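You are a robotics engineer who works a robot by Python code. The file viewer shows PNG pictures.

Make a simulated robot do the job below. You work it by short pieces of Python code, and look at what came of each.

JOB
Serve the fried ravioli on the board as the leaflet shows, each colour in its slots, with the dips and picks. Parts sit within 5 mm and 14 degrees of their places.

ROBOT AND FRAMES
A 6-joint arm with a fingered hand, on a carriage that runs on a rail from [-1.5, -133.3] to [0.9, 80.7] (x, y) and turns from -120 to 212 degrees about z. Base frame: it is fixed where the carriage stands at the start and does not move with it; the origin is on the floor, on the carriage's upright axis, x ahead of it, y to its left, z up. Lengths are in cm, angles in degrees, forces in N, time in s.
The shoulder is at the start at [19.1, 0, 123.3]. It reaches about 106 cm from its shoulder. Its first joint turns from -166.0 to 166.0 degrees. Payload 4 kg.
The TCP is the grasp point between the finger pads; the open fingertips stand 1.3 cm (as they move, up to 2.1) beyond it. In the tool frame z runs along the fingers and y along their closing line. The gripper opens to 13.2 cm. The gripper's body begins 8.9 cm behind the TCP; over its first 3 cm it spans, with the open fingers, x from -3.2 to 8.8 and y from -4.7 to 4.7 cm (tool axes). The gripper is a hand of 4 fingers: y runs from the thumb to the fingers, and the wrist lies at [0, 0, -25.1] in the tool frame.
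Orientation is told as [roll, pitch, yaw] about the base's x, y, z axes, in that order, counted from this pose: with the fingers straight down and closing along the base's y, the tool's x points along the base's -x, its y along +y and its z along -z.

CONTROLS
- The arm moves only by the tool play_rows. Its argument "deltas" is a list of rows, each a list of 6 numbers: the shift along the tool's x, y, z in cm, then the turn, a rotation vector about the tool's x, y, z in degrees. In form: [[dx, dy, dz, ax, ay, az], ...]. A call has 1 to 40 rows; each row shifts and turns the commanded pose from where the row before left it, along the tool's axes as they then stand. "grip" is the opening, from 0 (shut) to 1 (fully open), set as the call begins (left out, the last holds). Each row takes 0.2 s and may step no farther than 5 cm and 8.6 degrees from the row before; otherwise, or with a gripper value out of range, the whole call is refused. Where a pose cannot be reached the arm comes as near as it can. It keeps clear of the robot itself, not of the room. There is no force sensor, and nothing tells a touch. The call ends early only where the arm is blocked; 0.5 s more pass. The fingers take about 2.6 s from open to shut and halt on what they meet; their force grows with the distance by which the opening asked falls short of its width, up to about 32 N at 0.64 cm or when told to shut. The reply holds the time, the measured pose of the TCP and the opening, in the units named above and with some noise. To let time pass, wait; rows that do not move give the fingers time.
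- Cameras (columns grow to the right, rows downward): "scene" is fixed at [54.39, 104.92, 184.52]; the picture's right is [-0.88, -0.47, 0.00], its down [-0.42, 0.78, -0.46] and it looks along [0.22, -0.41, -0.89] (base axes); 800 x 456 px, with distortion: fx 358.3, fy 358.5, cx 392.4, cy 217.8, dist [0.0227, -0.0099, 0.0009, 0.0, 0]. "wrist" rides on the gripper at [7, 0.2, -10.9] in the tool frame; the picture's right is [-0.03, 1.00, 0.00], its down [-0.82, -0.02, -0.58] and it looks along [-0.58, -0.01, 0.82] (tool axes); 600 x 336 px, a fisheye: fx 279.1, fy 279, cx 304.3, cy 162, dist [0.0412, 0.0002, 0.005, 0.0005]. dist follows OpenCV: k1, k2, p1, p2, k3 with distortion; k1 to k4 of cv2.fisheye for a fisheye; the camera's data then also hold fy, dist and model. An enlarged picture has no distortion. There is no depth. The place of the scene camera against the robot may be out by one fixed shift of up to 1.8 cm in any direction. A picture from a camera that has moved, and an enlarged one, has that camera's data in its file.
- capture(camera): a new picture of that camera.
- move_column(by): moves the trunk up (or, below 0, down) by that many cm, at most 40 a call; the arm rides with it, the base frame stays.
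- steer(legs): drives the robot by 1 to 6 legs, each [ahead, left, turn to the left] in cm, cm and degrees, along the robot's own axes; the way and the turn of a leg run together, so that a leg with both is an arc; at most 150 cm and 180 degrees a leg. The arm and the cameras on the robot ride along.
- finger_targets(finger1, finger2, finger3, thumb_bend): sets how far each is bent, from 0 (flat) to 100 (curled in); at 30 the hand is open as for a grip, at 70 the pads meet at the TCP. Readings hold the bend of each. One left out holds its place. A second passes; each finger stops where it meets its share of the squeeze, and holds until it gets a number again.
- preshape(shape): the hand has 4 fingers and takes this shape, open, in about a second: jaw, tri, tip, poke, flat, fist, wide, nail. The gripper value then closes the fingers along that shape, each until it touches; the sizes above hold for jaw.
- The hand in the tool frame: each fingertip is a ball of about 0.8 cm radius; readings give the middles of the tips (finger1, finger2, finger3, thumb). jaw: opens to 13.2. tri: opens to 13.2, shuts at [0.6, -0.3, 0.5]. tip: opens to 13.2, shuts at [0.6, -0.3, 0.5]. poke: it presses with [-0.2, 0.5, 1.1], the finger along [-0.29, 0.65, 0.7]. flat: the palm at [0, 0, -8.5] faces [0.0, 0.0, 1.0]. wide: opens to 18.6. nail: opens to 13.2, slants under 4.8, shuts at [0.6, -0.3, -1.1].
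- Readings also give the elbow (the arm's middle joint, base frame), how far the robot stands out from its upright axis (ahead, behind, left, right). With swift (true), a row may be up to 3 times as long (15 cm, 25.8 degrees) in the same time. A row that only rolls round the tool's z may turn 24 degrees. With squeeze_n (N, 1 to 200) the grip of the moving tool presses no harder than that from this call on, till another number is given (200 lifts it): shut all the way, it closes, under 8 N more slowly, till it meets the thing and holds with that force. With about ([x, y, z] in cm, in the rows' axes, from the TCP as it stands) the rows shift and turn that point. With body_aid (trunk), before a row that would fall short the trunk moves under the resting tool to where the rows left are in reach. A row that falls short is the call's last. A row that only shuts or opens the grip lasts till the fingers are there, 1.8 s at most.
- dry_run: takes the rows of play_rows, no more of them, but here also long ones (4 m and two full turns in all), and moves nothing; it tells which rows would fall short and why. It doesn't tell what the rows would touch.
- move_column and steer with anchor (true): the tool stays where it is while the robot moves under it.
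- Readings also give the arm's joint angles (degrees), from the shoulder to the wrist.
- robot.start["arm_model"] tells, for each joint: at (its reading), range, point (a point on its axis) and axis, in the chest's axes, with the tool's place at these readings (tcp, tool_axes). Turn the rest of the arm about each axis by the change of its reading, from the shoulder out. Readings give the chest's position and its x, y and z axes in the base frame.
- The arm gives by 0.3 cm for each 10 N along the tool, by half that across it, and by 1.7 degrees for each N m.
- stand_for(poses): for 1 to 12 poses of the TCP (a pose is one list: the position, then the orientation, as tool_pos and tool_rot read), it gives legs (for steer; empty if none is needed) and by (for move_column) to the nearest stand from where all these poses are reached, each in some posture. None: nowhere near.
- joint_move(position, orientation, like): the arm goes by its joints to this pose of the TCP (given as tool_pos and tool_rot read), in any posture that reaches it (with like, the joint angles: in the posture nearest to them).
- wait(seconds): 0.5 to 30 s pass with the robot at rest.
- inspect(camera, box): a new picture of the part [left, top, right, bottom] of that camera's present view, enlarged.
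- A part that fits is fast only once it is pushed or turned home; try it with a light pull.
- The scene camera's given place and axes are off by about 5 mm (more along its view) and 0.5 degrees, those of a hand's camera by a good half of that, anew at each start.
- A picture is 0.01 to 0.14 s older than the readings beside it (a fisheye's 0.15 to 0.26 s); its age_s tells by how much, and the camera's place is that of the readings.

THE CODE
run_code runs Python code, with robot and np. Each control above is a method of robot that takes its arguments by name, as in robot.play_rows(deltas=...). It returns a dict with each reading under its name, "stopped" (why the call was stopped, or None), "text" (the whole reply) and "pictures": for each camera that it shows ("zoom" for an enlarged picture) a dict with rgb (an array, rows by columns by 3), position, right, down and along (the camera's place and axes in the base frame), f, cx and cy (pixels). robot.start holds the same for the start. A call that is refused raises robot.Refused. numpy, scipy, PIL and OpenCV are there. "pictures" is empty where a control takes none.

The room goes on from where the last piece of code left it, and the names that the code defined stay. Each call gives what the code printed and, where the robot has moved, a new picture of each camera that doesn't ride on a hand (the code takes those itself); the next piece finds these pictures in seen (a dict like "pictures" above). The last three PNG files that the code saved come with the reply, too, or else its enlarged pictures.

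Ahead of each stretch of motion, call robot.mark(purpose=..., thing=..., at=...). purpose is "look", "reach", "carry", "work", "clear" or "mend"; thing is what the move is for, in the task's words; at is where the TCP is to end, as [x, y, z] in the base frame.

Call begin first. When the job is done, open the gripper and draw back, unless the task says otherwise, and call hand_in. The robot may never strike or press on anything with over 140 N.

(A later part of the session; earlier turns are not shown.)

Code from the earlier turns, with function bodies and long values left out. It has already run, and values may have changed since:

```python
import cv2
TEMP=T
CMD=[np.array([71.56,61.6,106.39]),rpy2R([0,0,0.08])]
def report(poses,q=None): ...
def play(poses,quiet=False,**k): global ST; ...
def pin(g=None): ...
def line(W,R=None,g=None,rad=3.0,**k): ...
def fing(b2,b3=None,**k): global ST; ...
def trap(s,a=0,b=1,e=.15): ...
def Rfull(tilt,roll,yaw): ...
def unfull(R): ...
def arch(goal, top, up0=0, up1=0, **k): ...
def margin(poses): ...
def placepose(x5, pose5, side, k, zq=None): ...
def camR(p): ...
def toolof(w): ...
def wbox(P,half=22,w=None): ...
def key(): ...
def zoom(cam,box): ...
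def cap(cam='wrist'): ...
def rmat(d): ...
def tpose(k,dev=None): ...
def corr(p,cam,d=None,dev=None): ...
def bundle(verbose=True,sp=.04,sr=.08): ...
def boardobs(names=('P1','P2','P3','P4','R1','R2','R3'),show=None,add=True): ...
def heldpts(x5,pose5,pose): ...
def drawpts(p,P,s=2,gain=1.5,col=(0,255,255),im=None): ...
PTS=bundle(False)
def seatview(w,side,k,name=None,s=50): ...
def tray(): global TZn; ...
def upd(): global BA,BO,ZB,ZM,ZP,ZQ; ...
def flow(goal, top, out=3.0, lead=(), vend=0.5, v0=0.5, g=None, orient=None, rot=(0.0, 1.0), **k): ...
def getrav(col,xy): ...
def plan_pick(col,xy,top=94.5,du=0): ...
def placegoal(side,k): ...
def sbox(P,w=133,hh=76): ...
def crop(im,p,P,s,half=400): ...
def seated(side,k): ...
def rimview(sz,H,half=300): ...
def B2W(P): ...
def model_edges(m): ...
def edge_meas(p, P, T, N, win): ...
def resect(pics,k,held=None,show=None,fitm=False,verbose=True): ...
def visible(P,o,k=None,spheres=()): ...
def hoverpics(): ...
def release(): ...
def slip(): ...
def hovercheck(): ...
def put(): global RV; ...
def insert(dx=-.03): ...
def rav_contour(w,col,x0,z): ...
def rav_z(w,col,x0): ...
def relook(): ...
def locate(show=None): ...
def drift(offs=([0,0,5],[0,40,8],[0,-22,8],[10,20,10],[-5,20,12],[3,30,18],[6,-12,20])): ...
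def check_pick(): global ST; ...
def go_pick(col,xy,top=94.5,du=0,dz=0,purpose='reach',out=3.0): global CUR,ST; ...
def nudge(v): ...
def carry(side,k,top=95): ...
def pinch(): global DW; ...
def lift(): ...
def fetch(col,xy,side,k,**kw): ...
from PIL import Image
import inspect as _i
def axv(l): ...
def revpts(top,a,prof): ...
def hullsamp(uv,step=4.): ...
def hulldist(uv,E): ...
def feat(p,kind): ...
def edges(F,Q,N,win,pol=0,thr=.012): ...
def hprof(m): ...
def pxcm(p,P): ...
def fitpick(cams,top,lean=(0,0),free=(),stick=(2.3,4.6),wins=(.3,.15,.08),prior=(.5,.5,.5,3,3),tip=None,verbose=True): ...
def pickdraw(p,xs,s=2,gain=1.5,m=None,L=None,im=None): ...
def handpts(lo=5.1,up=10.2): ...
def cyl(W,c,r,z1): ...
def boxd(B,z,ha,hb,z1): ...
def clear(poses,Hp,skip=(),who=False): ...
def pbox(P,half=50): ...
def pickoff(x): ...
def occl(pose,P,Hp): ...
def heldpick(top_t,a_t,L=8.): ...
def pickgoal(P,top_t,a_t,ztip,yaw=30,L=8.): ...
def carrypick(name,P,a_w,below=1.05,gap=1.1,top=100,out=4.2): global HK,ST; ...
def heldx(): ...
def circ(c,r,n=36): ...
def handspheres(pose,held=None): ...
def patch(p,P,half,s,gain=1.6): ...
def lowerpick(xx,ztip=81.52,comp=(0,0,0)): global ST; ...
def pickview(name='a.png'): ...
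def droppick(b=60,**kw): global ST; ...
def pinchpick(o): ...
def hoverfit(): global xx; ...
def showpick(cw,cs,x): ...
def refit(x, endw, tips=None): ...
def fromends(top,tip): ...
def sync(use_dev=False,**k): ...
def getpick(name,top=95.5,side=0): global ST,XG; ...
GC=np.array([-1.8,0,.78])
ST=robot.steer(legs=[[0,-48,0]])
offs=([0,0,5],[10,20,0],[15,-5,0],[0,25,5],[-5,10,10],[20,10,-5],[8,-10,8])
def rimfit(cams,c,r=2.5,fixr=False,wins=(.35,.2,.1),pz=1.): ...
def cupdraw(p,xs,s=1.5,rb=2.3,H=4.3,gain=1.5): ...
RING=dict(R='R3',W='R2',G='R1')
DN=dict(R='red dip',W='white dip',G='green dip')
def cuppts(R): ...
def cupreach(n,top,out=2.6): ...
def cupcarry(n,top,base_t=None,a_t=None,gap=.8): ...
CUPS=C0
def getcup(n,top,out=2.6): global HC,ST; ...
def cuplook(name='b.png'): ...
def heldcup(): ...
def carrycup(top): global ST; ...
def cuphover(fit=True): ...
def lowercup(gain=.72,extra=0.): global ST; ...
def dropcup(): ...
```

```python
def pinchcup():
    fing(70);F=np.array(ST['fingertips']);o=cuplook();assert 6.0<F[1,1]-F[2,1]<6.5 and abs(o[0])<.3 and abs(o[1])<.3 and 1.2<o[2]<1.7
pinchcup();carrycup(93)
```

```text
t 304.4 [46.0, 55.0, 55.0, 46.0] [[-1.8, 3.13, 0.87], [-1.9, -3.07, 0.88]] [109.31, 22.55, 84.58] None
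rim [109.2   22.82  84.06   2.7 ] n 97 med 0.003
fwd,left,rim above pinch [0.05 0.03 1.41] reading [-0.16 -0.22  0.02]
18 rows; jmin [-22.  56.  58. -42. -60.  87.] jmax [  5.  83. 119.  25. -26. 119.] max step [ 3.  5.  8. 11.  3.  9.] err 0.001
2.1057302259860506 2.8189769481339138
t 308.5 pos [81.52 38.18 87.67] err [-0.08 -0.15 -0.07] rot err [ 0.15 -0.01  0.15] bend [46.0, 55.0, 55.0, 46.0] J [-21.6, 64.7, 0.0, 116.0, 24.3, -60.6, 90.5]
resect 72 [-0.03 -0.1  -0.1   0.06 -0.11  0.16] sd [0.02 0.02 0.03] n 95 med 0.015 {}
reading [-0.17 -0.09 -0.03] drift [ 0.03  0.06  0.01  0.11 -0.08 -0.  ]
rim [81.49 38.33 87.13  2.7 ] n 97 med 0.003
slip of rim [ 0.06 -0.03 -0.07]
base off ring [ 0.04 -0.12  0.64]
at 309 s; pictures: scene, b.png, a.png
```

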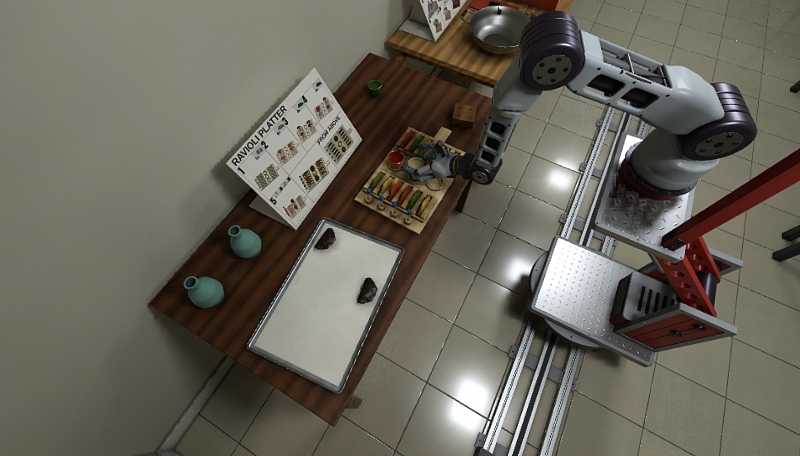

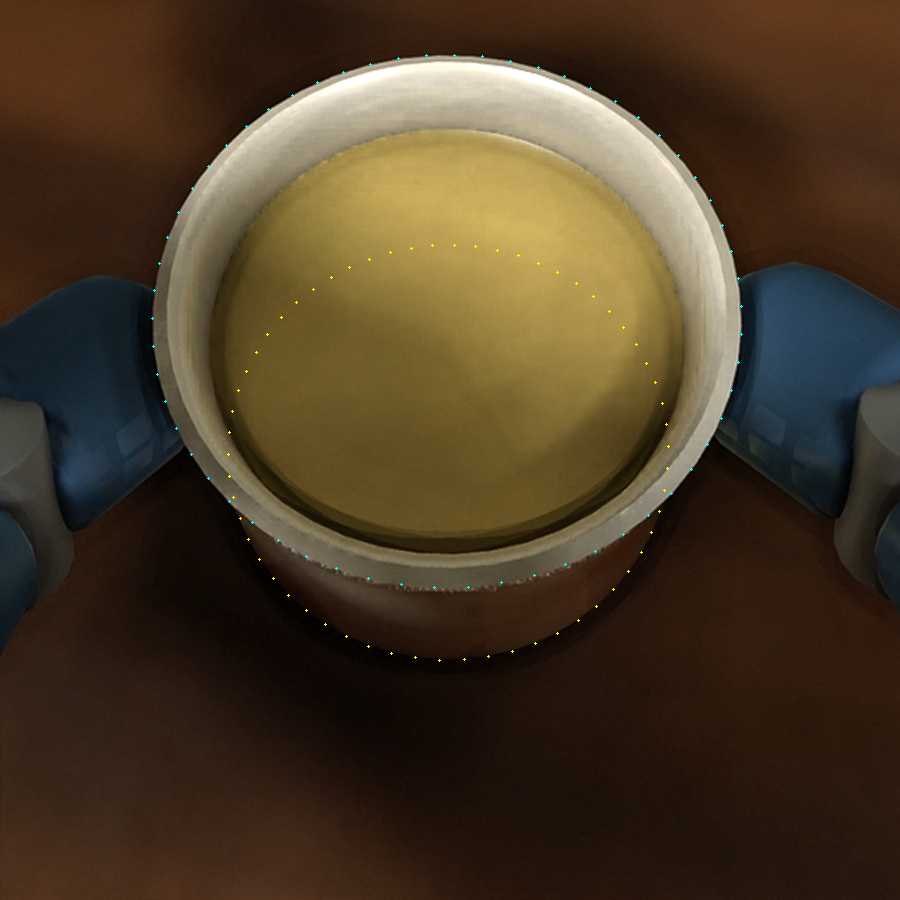

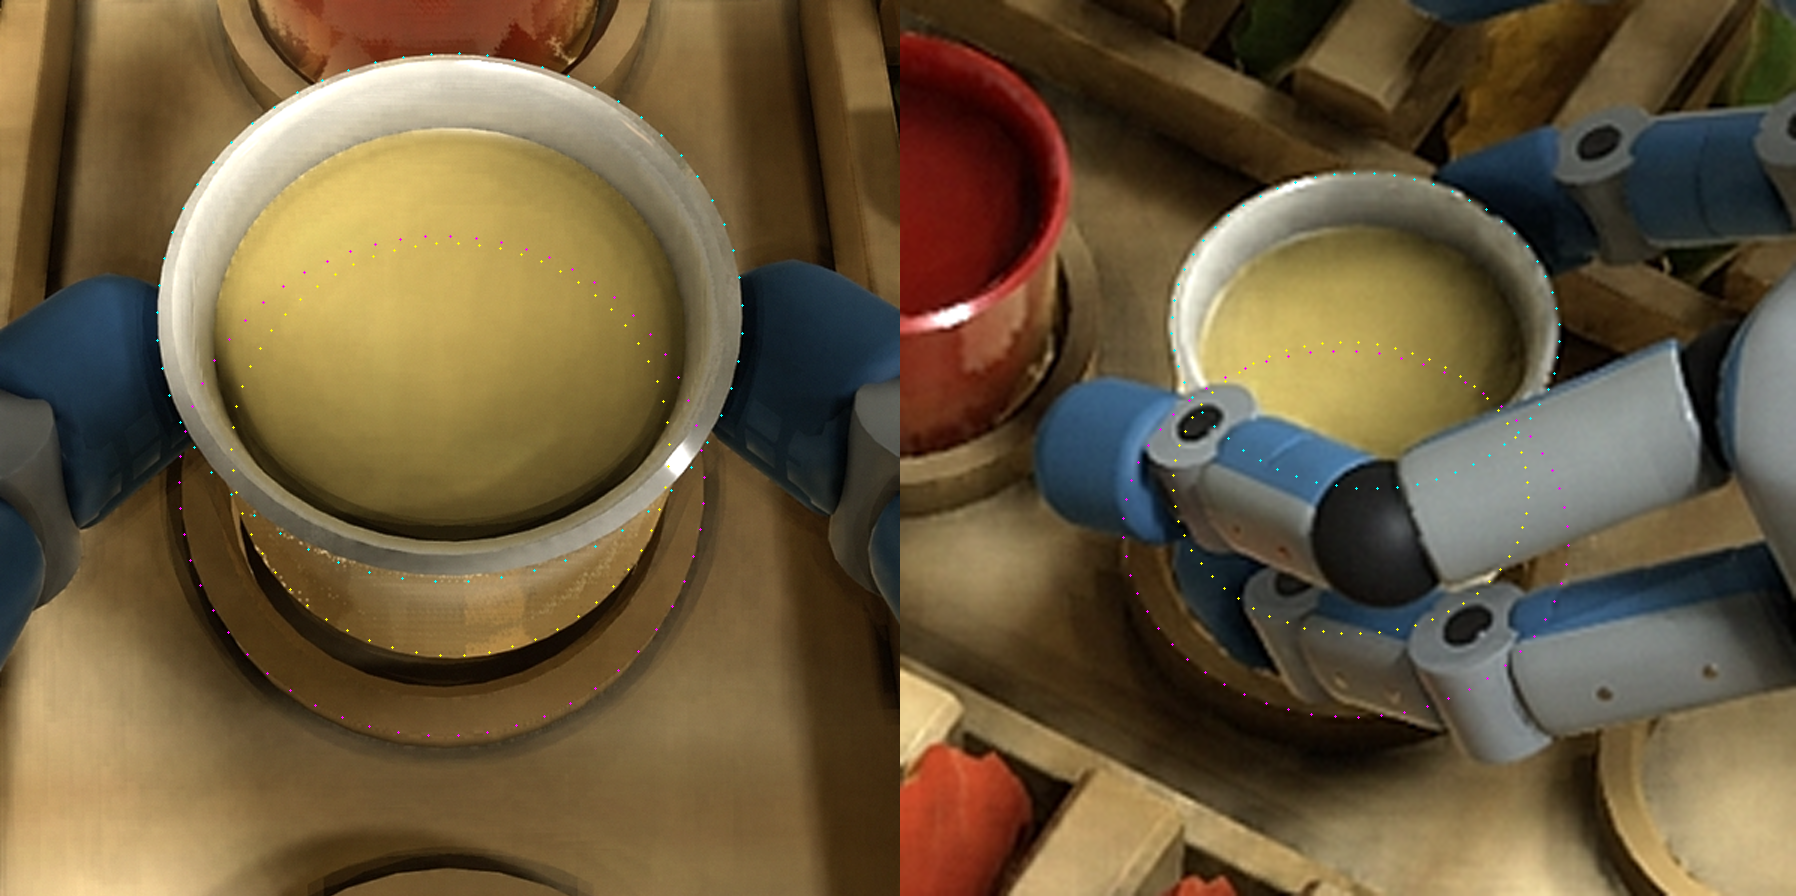

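```python
lowercup();o=HC['now']-PTS['R2'];assert np.abs(o[:2]).max()<.25 and o[2]<-.8;Image.open('a.png').save('b.png');dropcup()
```

```text
t 310.4 pos [81.71 38.23 86.04] err [ 0.14 -0.18 -0.12] rot err [ 0.15 -0.01  0.15] bend [46.0, 55.0, 55.0, 46.0] J [-21.5, 66.8, 0.0, 114.4, 24.1, -61.1, 90.7]
resect 73 [ 0.16 -0.09 -0.08 -0.01 -0.18  0.13] sd [0.02 0.02 0.03] n 84 med 0.016 {}
reading [ 0.05 -0.08 -0.09] drift [ 0.03  0.06  0.01  0.08 -0.02  0.02]
rim [81.46 38.42 85.55  2.7 ] n 96 med 0.003
slip of rim [ 0.06 -0.03 -0.07]
base off ring [ 0.21 -0.04 -0.92]
t 312.2 [46.0, 50.0, 50.0, 46.0] [[-1.74, 4.1, 0.52], [-1.8, -4.18, 0.6]] [81.7, 38.26, 86.06] None
resect 73 [ 0.15 -0.1  -0.04  0.02 -0.19  0.15] sd [0.02 0.02 0.04] n 80 med 0.013 {}
reading [ 0.04 -0.08 -0.06] drift [ 0.02  0.06 -0.05  0.1   0.08  0.  ]
rim [81.46 38.41 85.42  2.7 ] n 96 med 0.003
slip of rim [ 0.07 -0.03 -0.2 ]
base off ring [ 0.2  -0.05 -1.01]
at 312 s; pictures: scene, b.png, a.png
```

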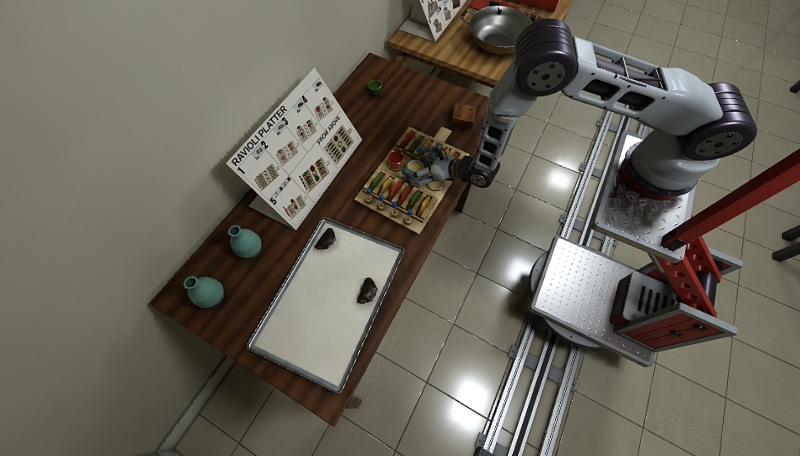

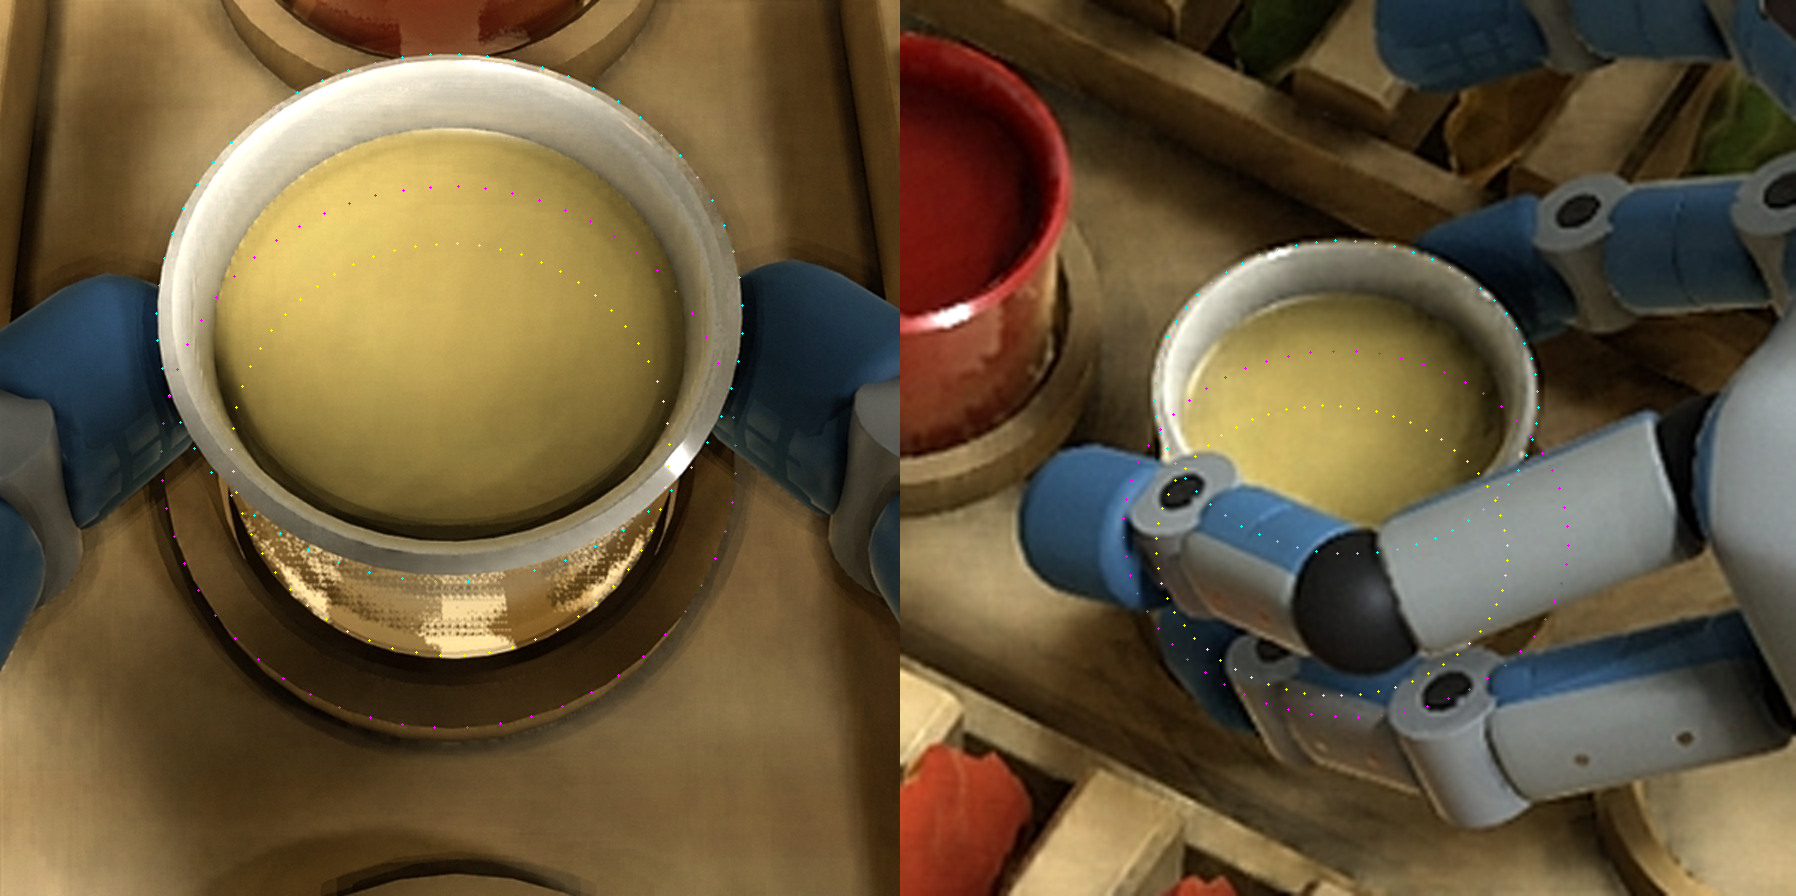

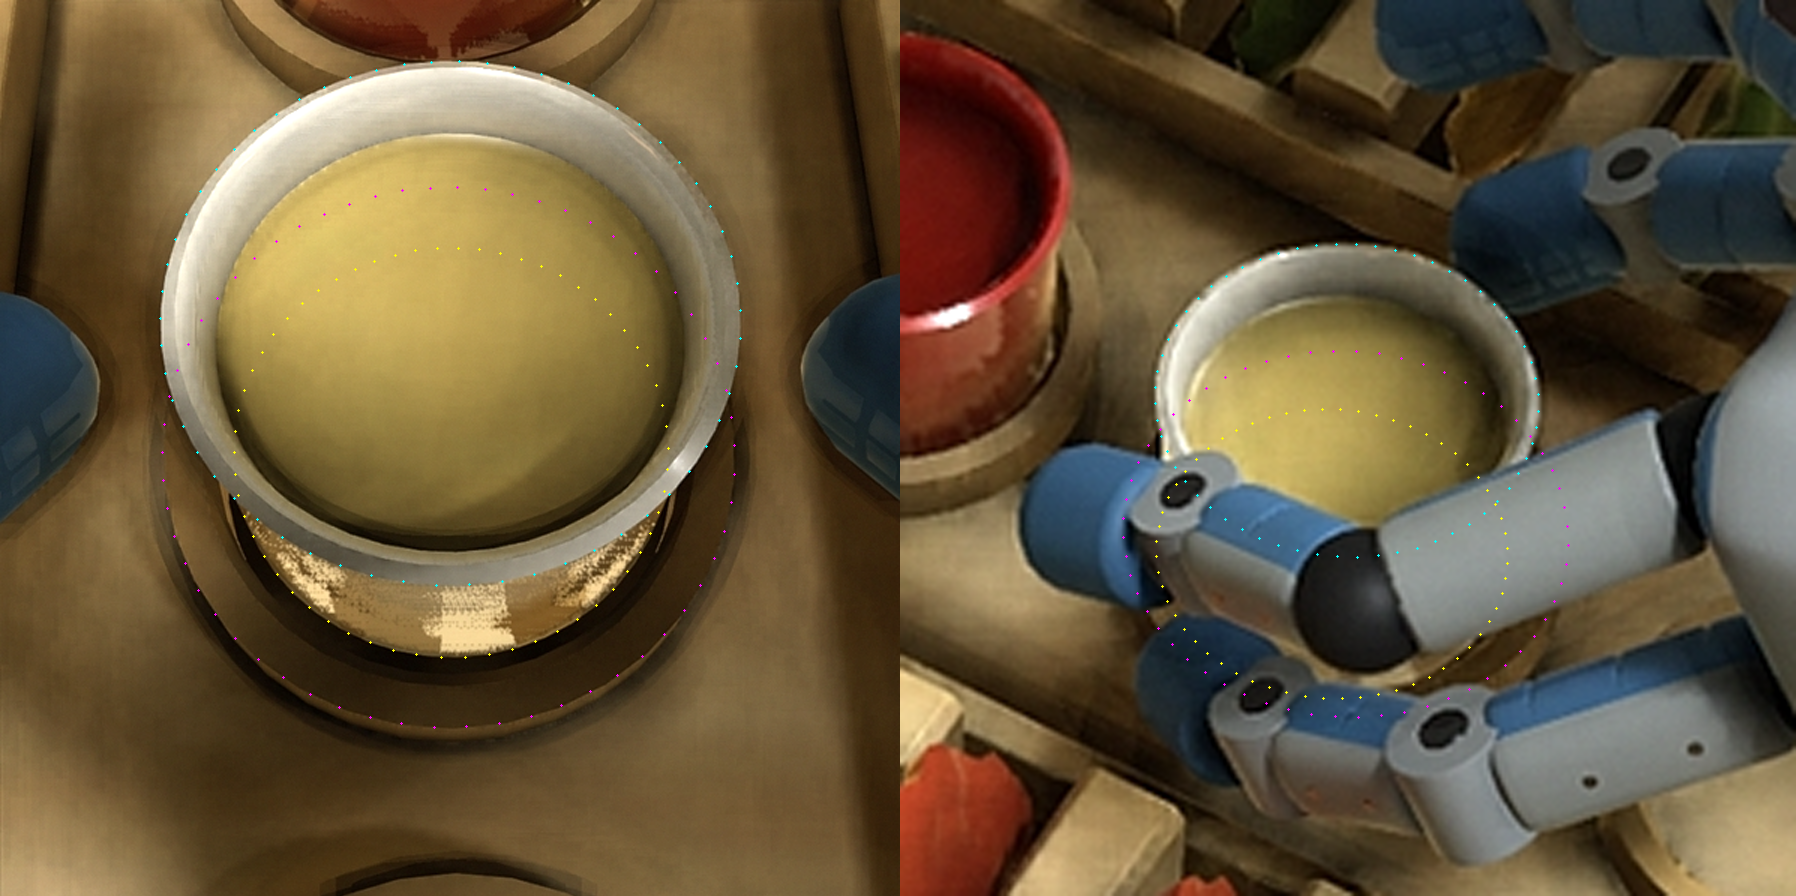

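```python
sync(offs=offs);o=getcup('G',93,out=3.0)
```

```text
sync [ 0.02  0.06 -0.05  0.1   0.08  0.  ] [ 0.15 -0.1  -0.04  0.02 -0.19  0.15] -> [ 0.02  0.06 -0.05  0.1   0.08  0.  ]
18 rows; jmin [-22.  57.  37. -30. -61.  86.] jmax [ 10.  92. 118.  25. -11. 117.] max step [ 4.  5. 10.  6.  4.  5.] err 0.001
t 316.2 pos [114.02   9.59  84.59] err [ 0.02 -0.43 -0.01] rot err [0.16 0.09 0.06] bend [46.0, 50.0, 50.0, 46.0] J [9.7, 91.8, 0.0, 37.6, -31.0, -10.8, 117.5]
rim [114.01  10.18  83.51   2.7 ] n 82 med 0.010
fwd,left,rim above pinch [0.22 0.16 0.86] reading [-0.06 -0.35  0.04]
at 317 s; pictures: scene, b.png
```

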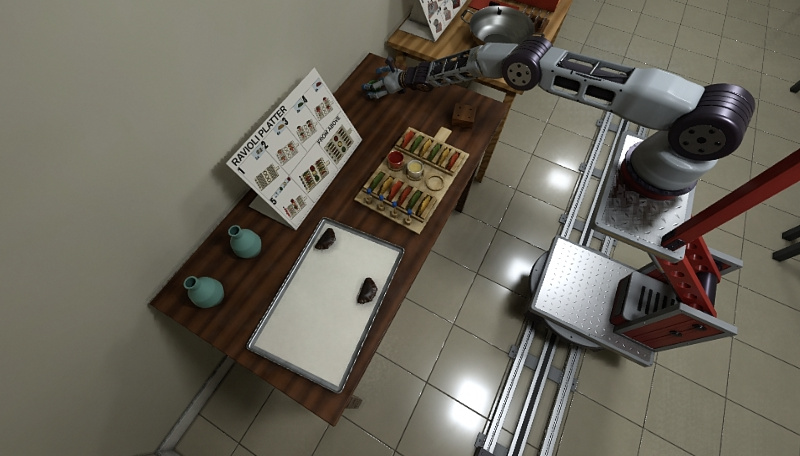

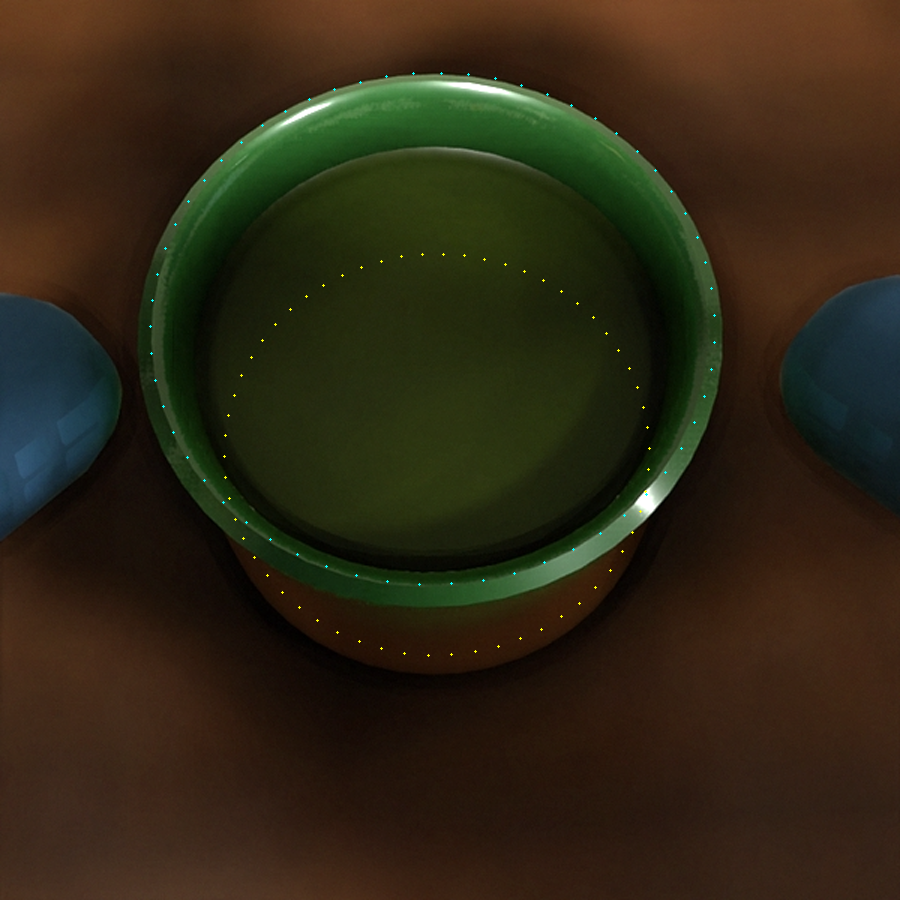

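```python
_feat=feat;GREEN=True
def feat(p,kind):
    if kind=='rgb' and GREEN:
        g=cv2.GaussianBlur(p['rgb'].astype(np.float32),(0,0),.8);return (((g[...,1]-g[...,0])/(g.sum(-1)+15)).clip(-.3,.02)*4)[...,None]
    return _feat(p,kind)
CUPS['G']=np.array([113.72,10.2,80.]);o=cuplook()
```

```text
rim [113.7   10.22  83.96   2.7 ] n 97 med 0.003
fwd,left,rim above pinch [-0.09  0.18  1.31] reading [-0.06 -0.35  0.04]
at 317 s; pictures: b.png
```

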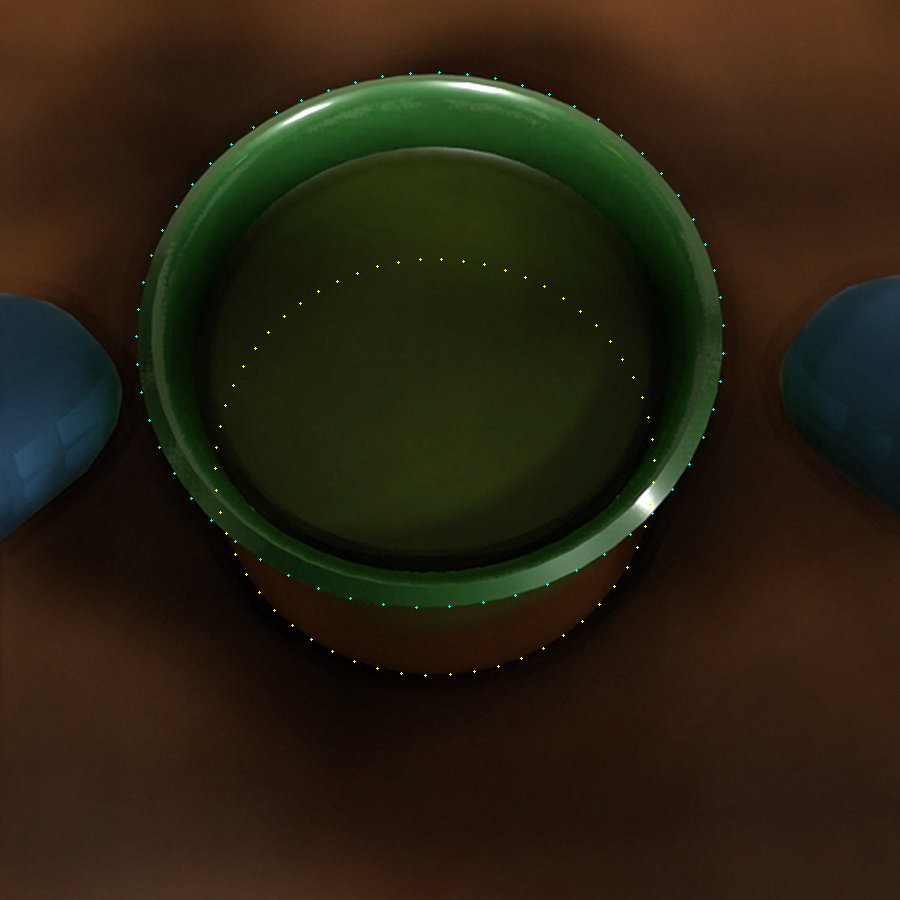

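```python
CUPS['G']=np.array([113.72,10.08,79.92]);pinchcup();carrycup(93)
```

```text
t 317.8 [46.0, 55.0, 55.0, 46.0] [[-1.75, 3.07, 0.87], [-1.82, -3.16, 0.9]] [114.02, 9.6, 84.62] None
rim [113.72  10.09  83.93   2.7 ] n 75 med 0.003
fwd,left,rim above pinch [-0.06  0.05  1.28] reading [-0.07 -0.35  0.06]
23 rows; jmin [-27.  54.  39. -30. -69.  87.] jmax [ 10.  91. 129.  28. -11. 116.] max step [ 3.  5. 10.  8.  5.  8.] err 0.001
2.1433074970584673 2.9684076272075277
t 322.7 pos [73.95 38.42 87.92] err [ 0.05 -0.24  0.05] rot err [ 0.14 -0.11 -0.45] bend [46.0, 55.0, 55.0, 46.0] J [-26.6, 64.2, 0.0, 126.5, 27.6, -69.4, 95.8]
resect 75 [ 0.17 -0.11  0.08 -0.02  0.01 -0.33] sd [0.02 0.02 0.03] n 87 med 0.012 {}
reading [-0.03 -0.17  0.07] drift [ 0.02  0.03  0.03 -0.01 -0.05 -0.05]
rim [73.67 38.72 87.14  2.7 ] n 74 med 0.003
slip of rim [ 0.05  0.   -0.06]
base off ring [ 0.22 -0.11  0.82]
at 323 s; pictures: scene, b.png, a.png
```

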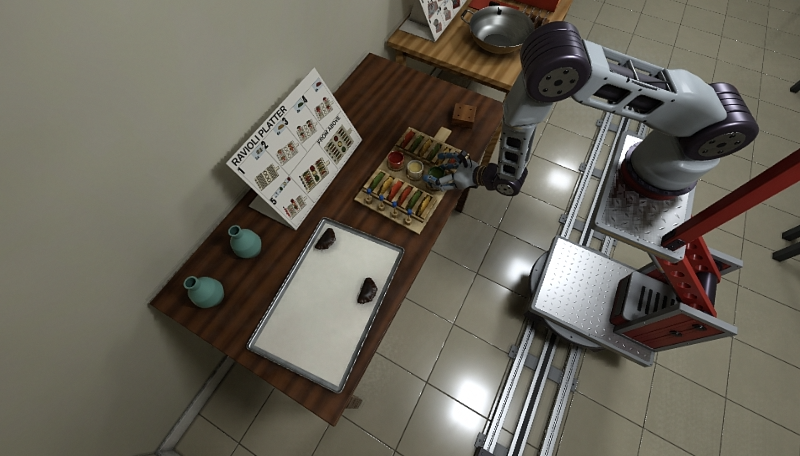

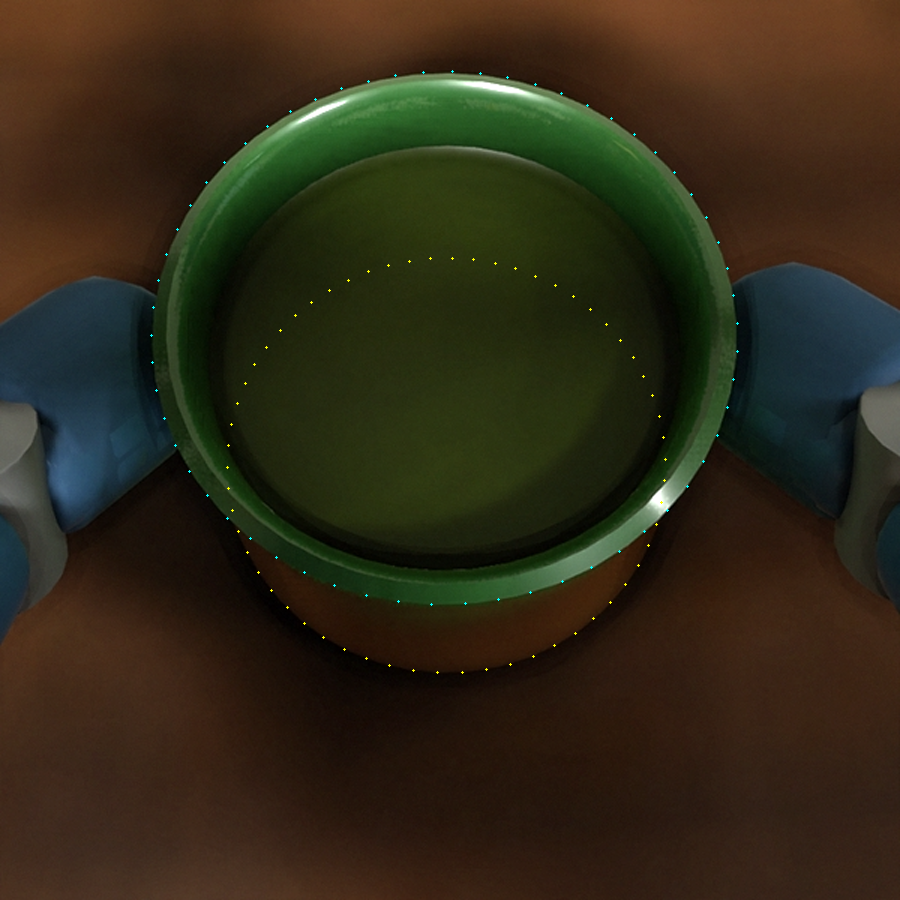

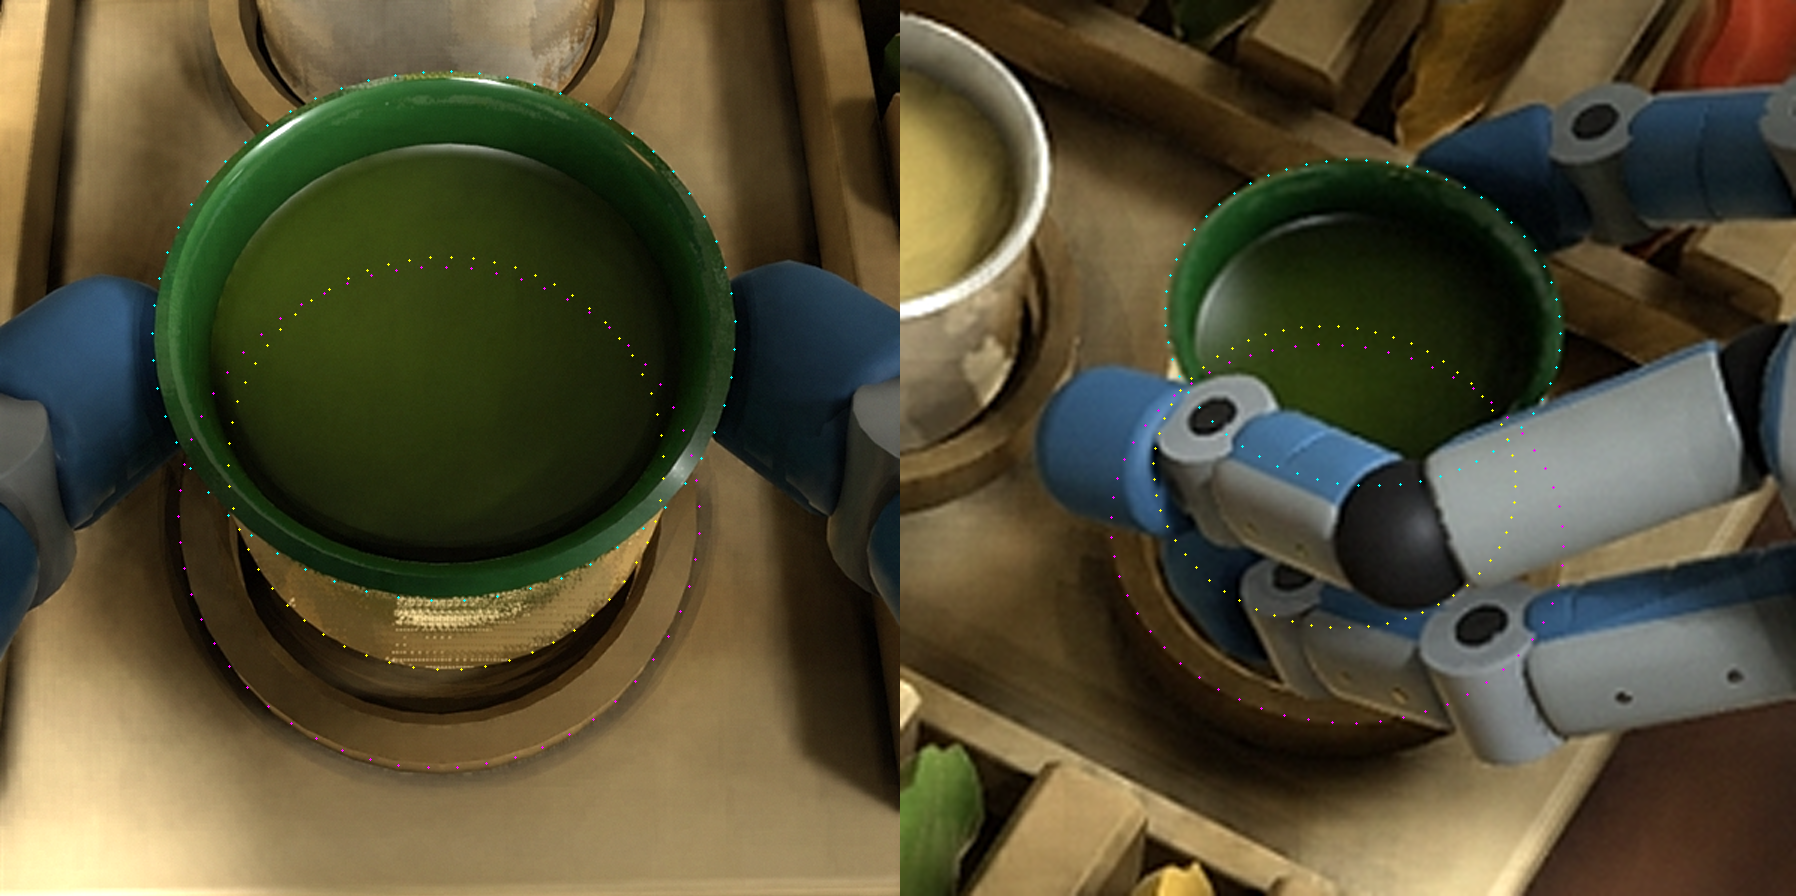

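```python
lowercup(gain=.8,extra=.04);o=HC['now']-PTS['R1'];assert np.abs(o[:2]).max()<.25 and o[2]<-.8;Image.open('a.png').save('b.png');dropcup();GREEN=False
```

```text
t 324.6 pos [73.78 38.67 86.27] err [ 0.06 -0.07  0.21] rot err [ 0.14 -0.11 -0.45] bend [46.0, 55.0, 55.0, 46.0] J [-27.0, 66.9, 0.0, 124.8, 27.7, -70.4, 96.4]
resect 76 [ 0.15 -0.06  0.02  0.02 -0.59 -0.25] sd [0.04 0.02 0.03] n 60 med 0.008 {}
reading [-0.04 -0.01  0.26] drift [ 0.02  0.04  0.06 -0.02 -0.05 -0.06]
rim [73.52 38.81 85.29  2.7 ] n 75 med 0.005
slip of rim [ 0.08 -0.   -0.1 ]
base off ring [ 0.1   0.03 -1.09]
t 326.4 [46.0, 50.0, 50.0, 46.0] [[-1.91, 3.97, 0.59], [-1.78, -4.07, 0.62]] [73.9, 38.66, 86.01] None
resect 76 [ 0.23 -0.08 -0.05  0.06 -0.07 -0.15] sd [0.02 0.03 0.03] n 71 med 0.016 {}
reading [ 0.09 -0.01 -0.01] drift [ 0.03 -0.01  0.05 -0.07 -0.05 -0.01]
rim [73.51 38.81 85.39  2.7 ] n 97 med 0.004
slip of rim [ 0.06 -0.   -0.01]
base off ring [ 0.12  0.01 -1.06]
at 326 s; pictures: scene, b.png, a.png
```

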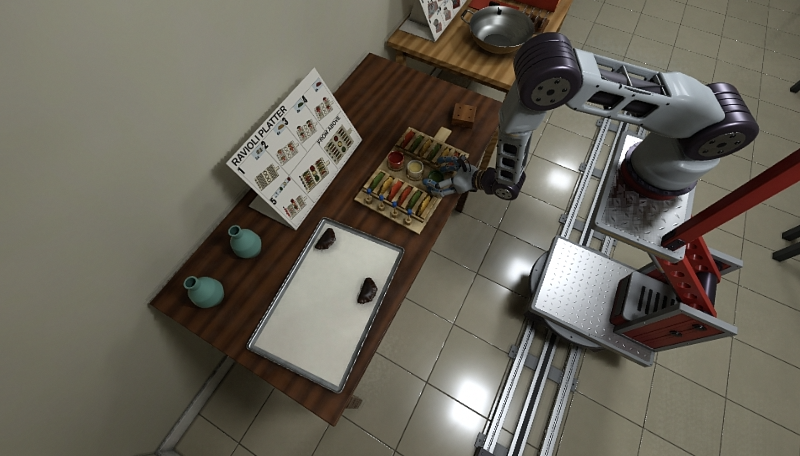

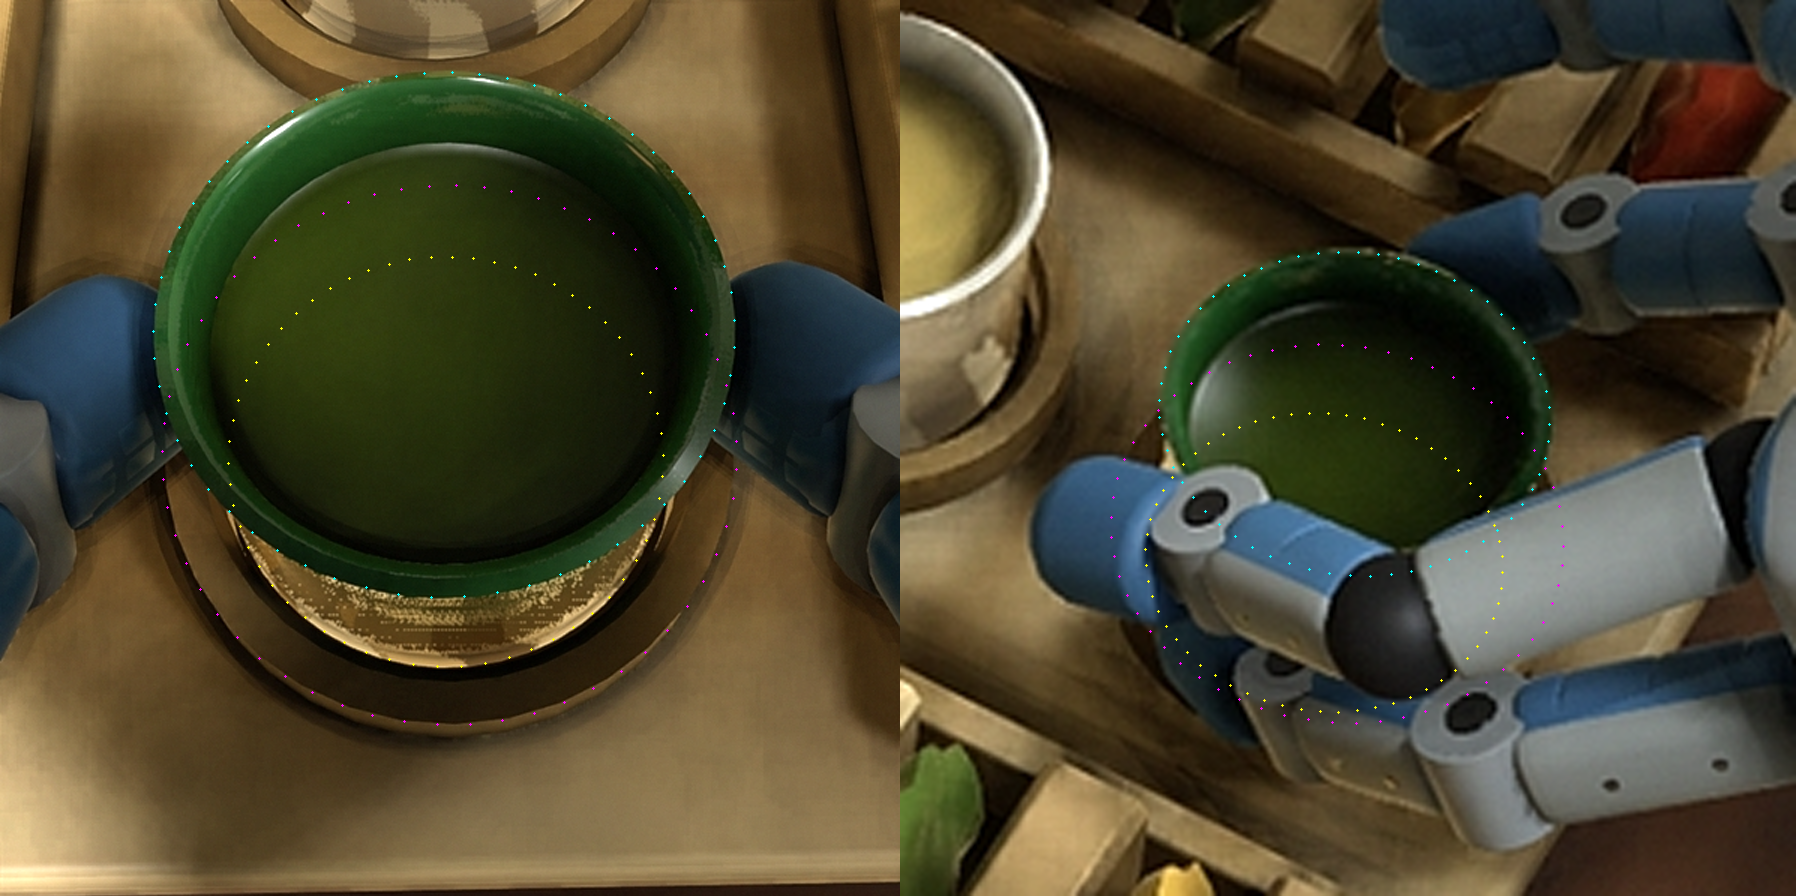

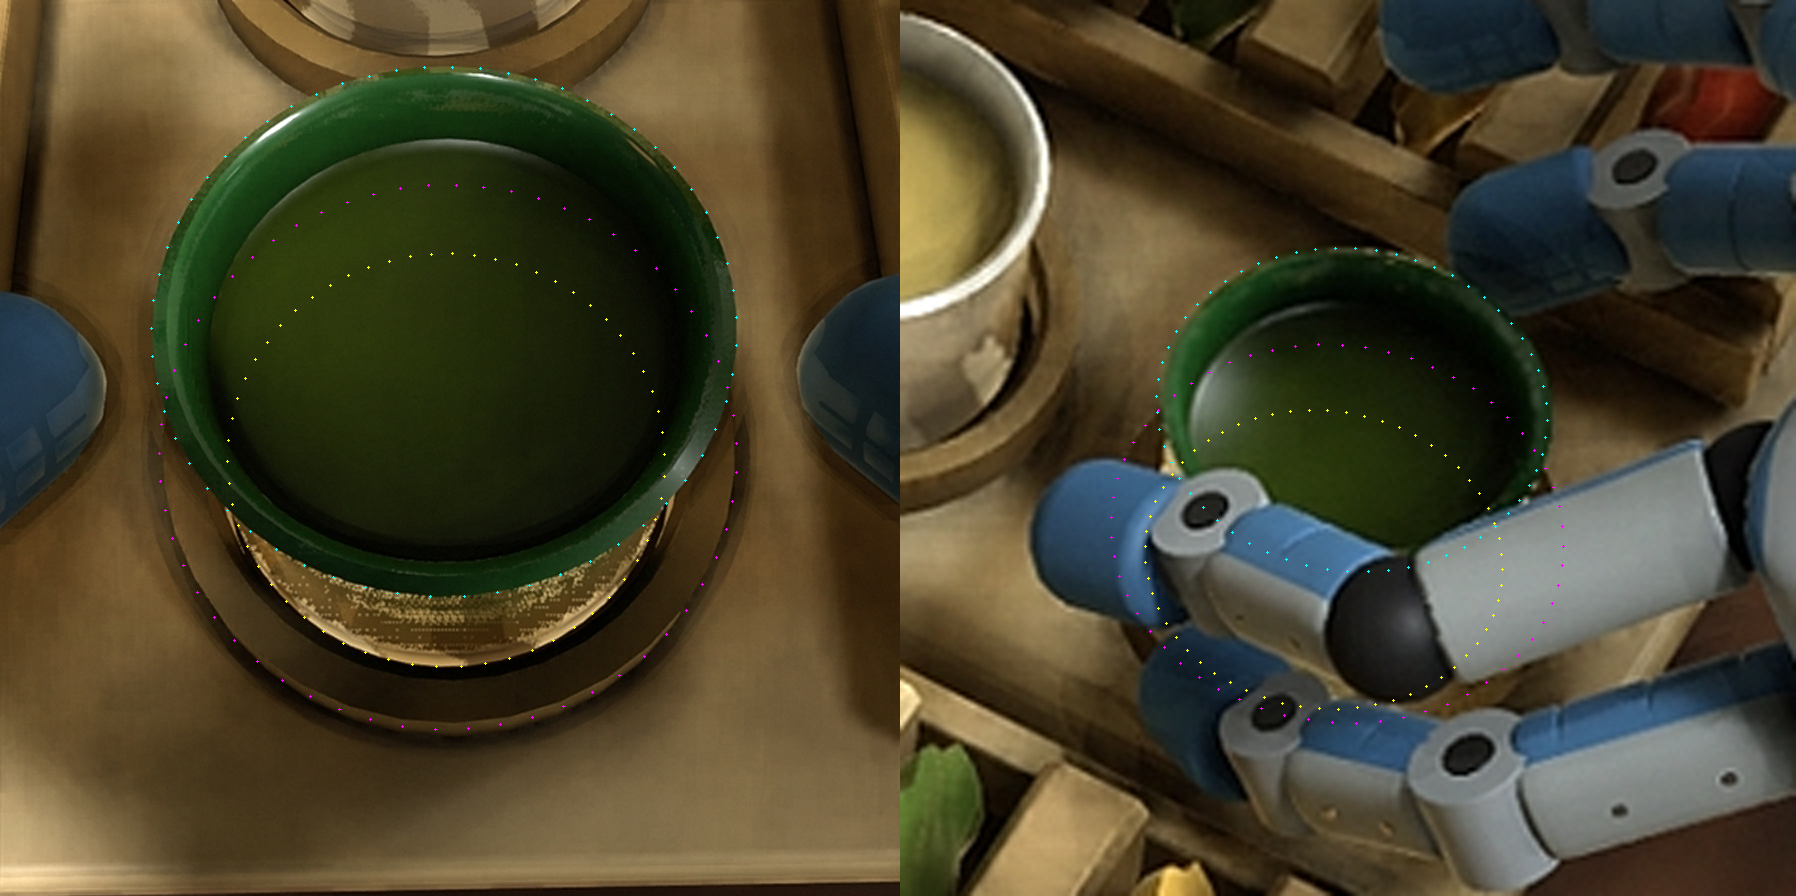

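```python
sync(offs=offs);P0=pin(GC);path=line([P0+[0,0,5],P0+[-9,-1,17]],g=GC,rad=3.5,vmax=3.5,v0=.2,v1=.3);report(path);m=clear(path,handpts(4.1,4.8),who=True);assert m.min()>.4
robot.mark(purpose='clear',thing='green dip',at=list(np.round(path[-1][0],1)));play(path);ST=robot.wait(seconds=.5)
w=cap();Image.fromarray(np.clip(w['rgb']*1.3,0,255).astype(np.uint8)).resize((1800,1008),Image.LANCZOS).save('a.png')
zb1=zoom('scene',[352,165,485,241]);zb2=zoom('scene',[352,115,485,191]);zb3=zoom('scene',[352,140,485,216])
Image.fromarray(np.vstack([np.clip(cv2.resize(z['rgb'],None,fx=2,fy=2,interpolation=cv2.INTER_CUBIC)*1.5,0,255).astype(np.uint8) for z in(zb2,zb1)])).save('b.png')
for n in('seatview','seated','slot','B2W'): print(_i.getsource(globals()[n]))
print(type(TEMP),np.shape(TEMP) if not isinstance(TEMP,dict) else TEMP.keys())
```

```text
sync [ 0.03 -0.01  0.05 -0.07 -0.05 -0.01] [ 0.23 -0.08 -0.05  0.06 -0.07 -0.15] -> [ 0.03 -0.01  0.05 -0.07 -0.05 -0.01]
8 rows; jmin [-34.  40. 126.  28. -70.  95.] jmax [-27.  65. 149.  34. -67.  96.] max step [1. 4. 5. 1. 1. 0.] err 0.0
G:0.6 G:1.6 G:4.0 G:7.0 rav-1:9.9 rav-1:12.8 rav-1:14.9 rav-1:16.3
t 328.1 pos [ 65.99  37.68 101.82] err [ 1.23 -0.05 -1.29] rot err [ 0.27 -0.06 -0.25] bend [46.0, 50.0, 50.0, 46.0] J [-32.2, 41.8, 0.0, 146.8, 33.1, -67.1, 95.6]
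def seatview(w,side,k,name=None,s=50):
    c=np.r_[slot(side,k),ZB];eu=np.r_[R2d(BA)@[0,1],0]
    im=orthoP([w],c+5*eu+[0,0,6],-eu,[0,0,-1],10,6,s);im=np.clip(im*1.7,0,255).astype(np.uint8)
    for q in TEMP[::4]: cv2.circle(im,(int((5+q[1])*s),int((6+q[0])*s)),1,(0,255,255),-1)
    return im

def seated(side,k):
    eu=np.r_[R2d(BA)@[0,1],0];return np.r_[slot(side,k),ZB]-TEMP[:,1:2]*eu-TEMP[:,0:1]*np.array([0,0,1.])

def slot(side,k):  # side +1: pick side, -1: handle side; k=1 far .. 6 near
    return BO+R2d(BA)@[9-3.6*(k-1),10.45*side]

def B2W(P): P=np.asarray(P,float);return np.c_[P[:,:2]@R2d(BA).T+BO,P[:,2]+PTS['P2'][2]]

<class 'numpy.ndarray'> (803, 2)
at 329 s; pictures: scene, a.png, b.png
```

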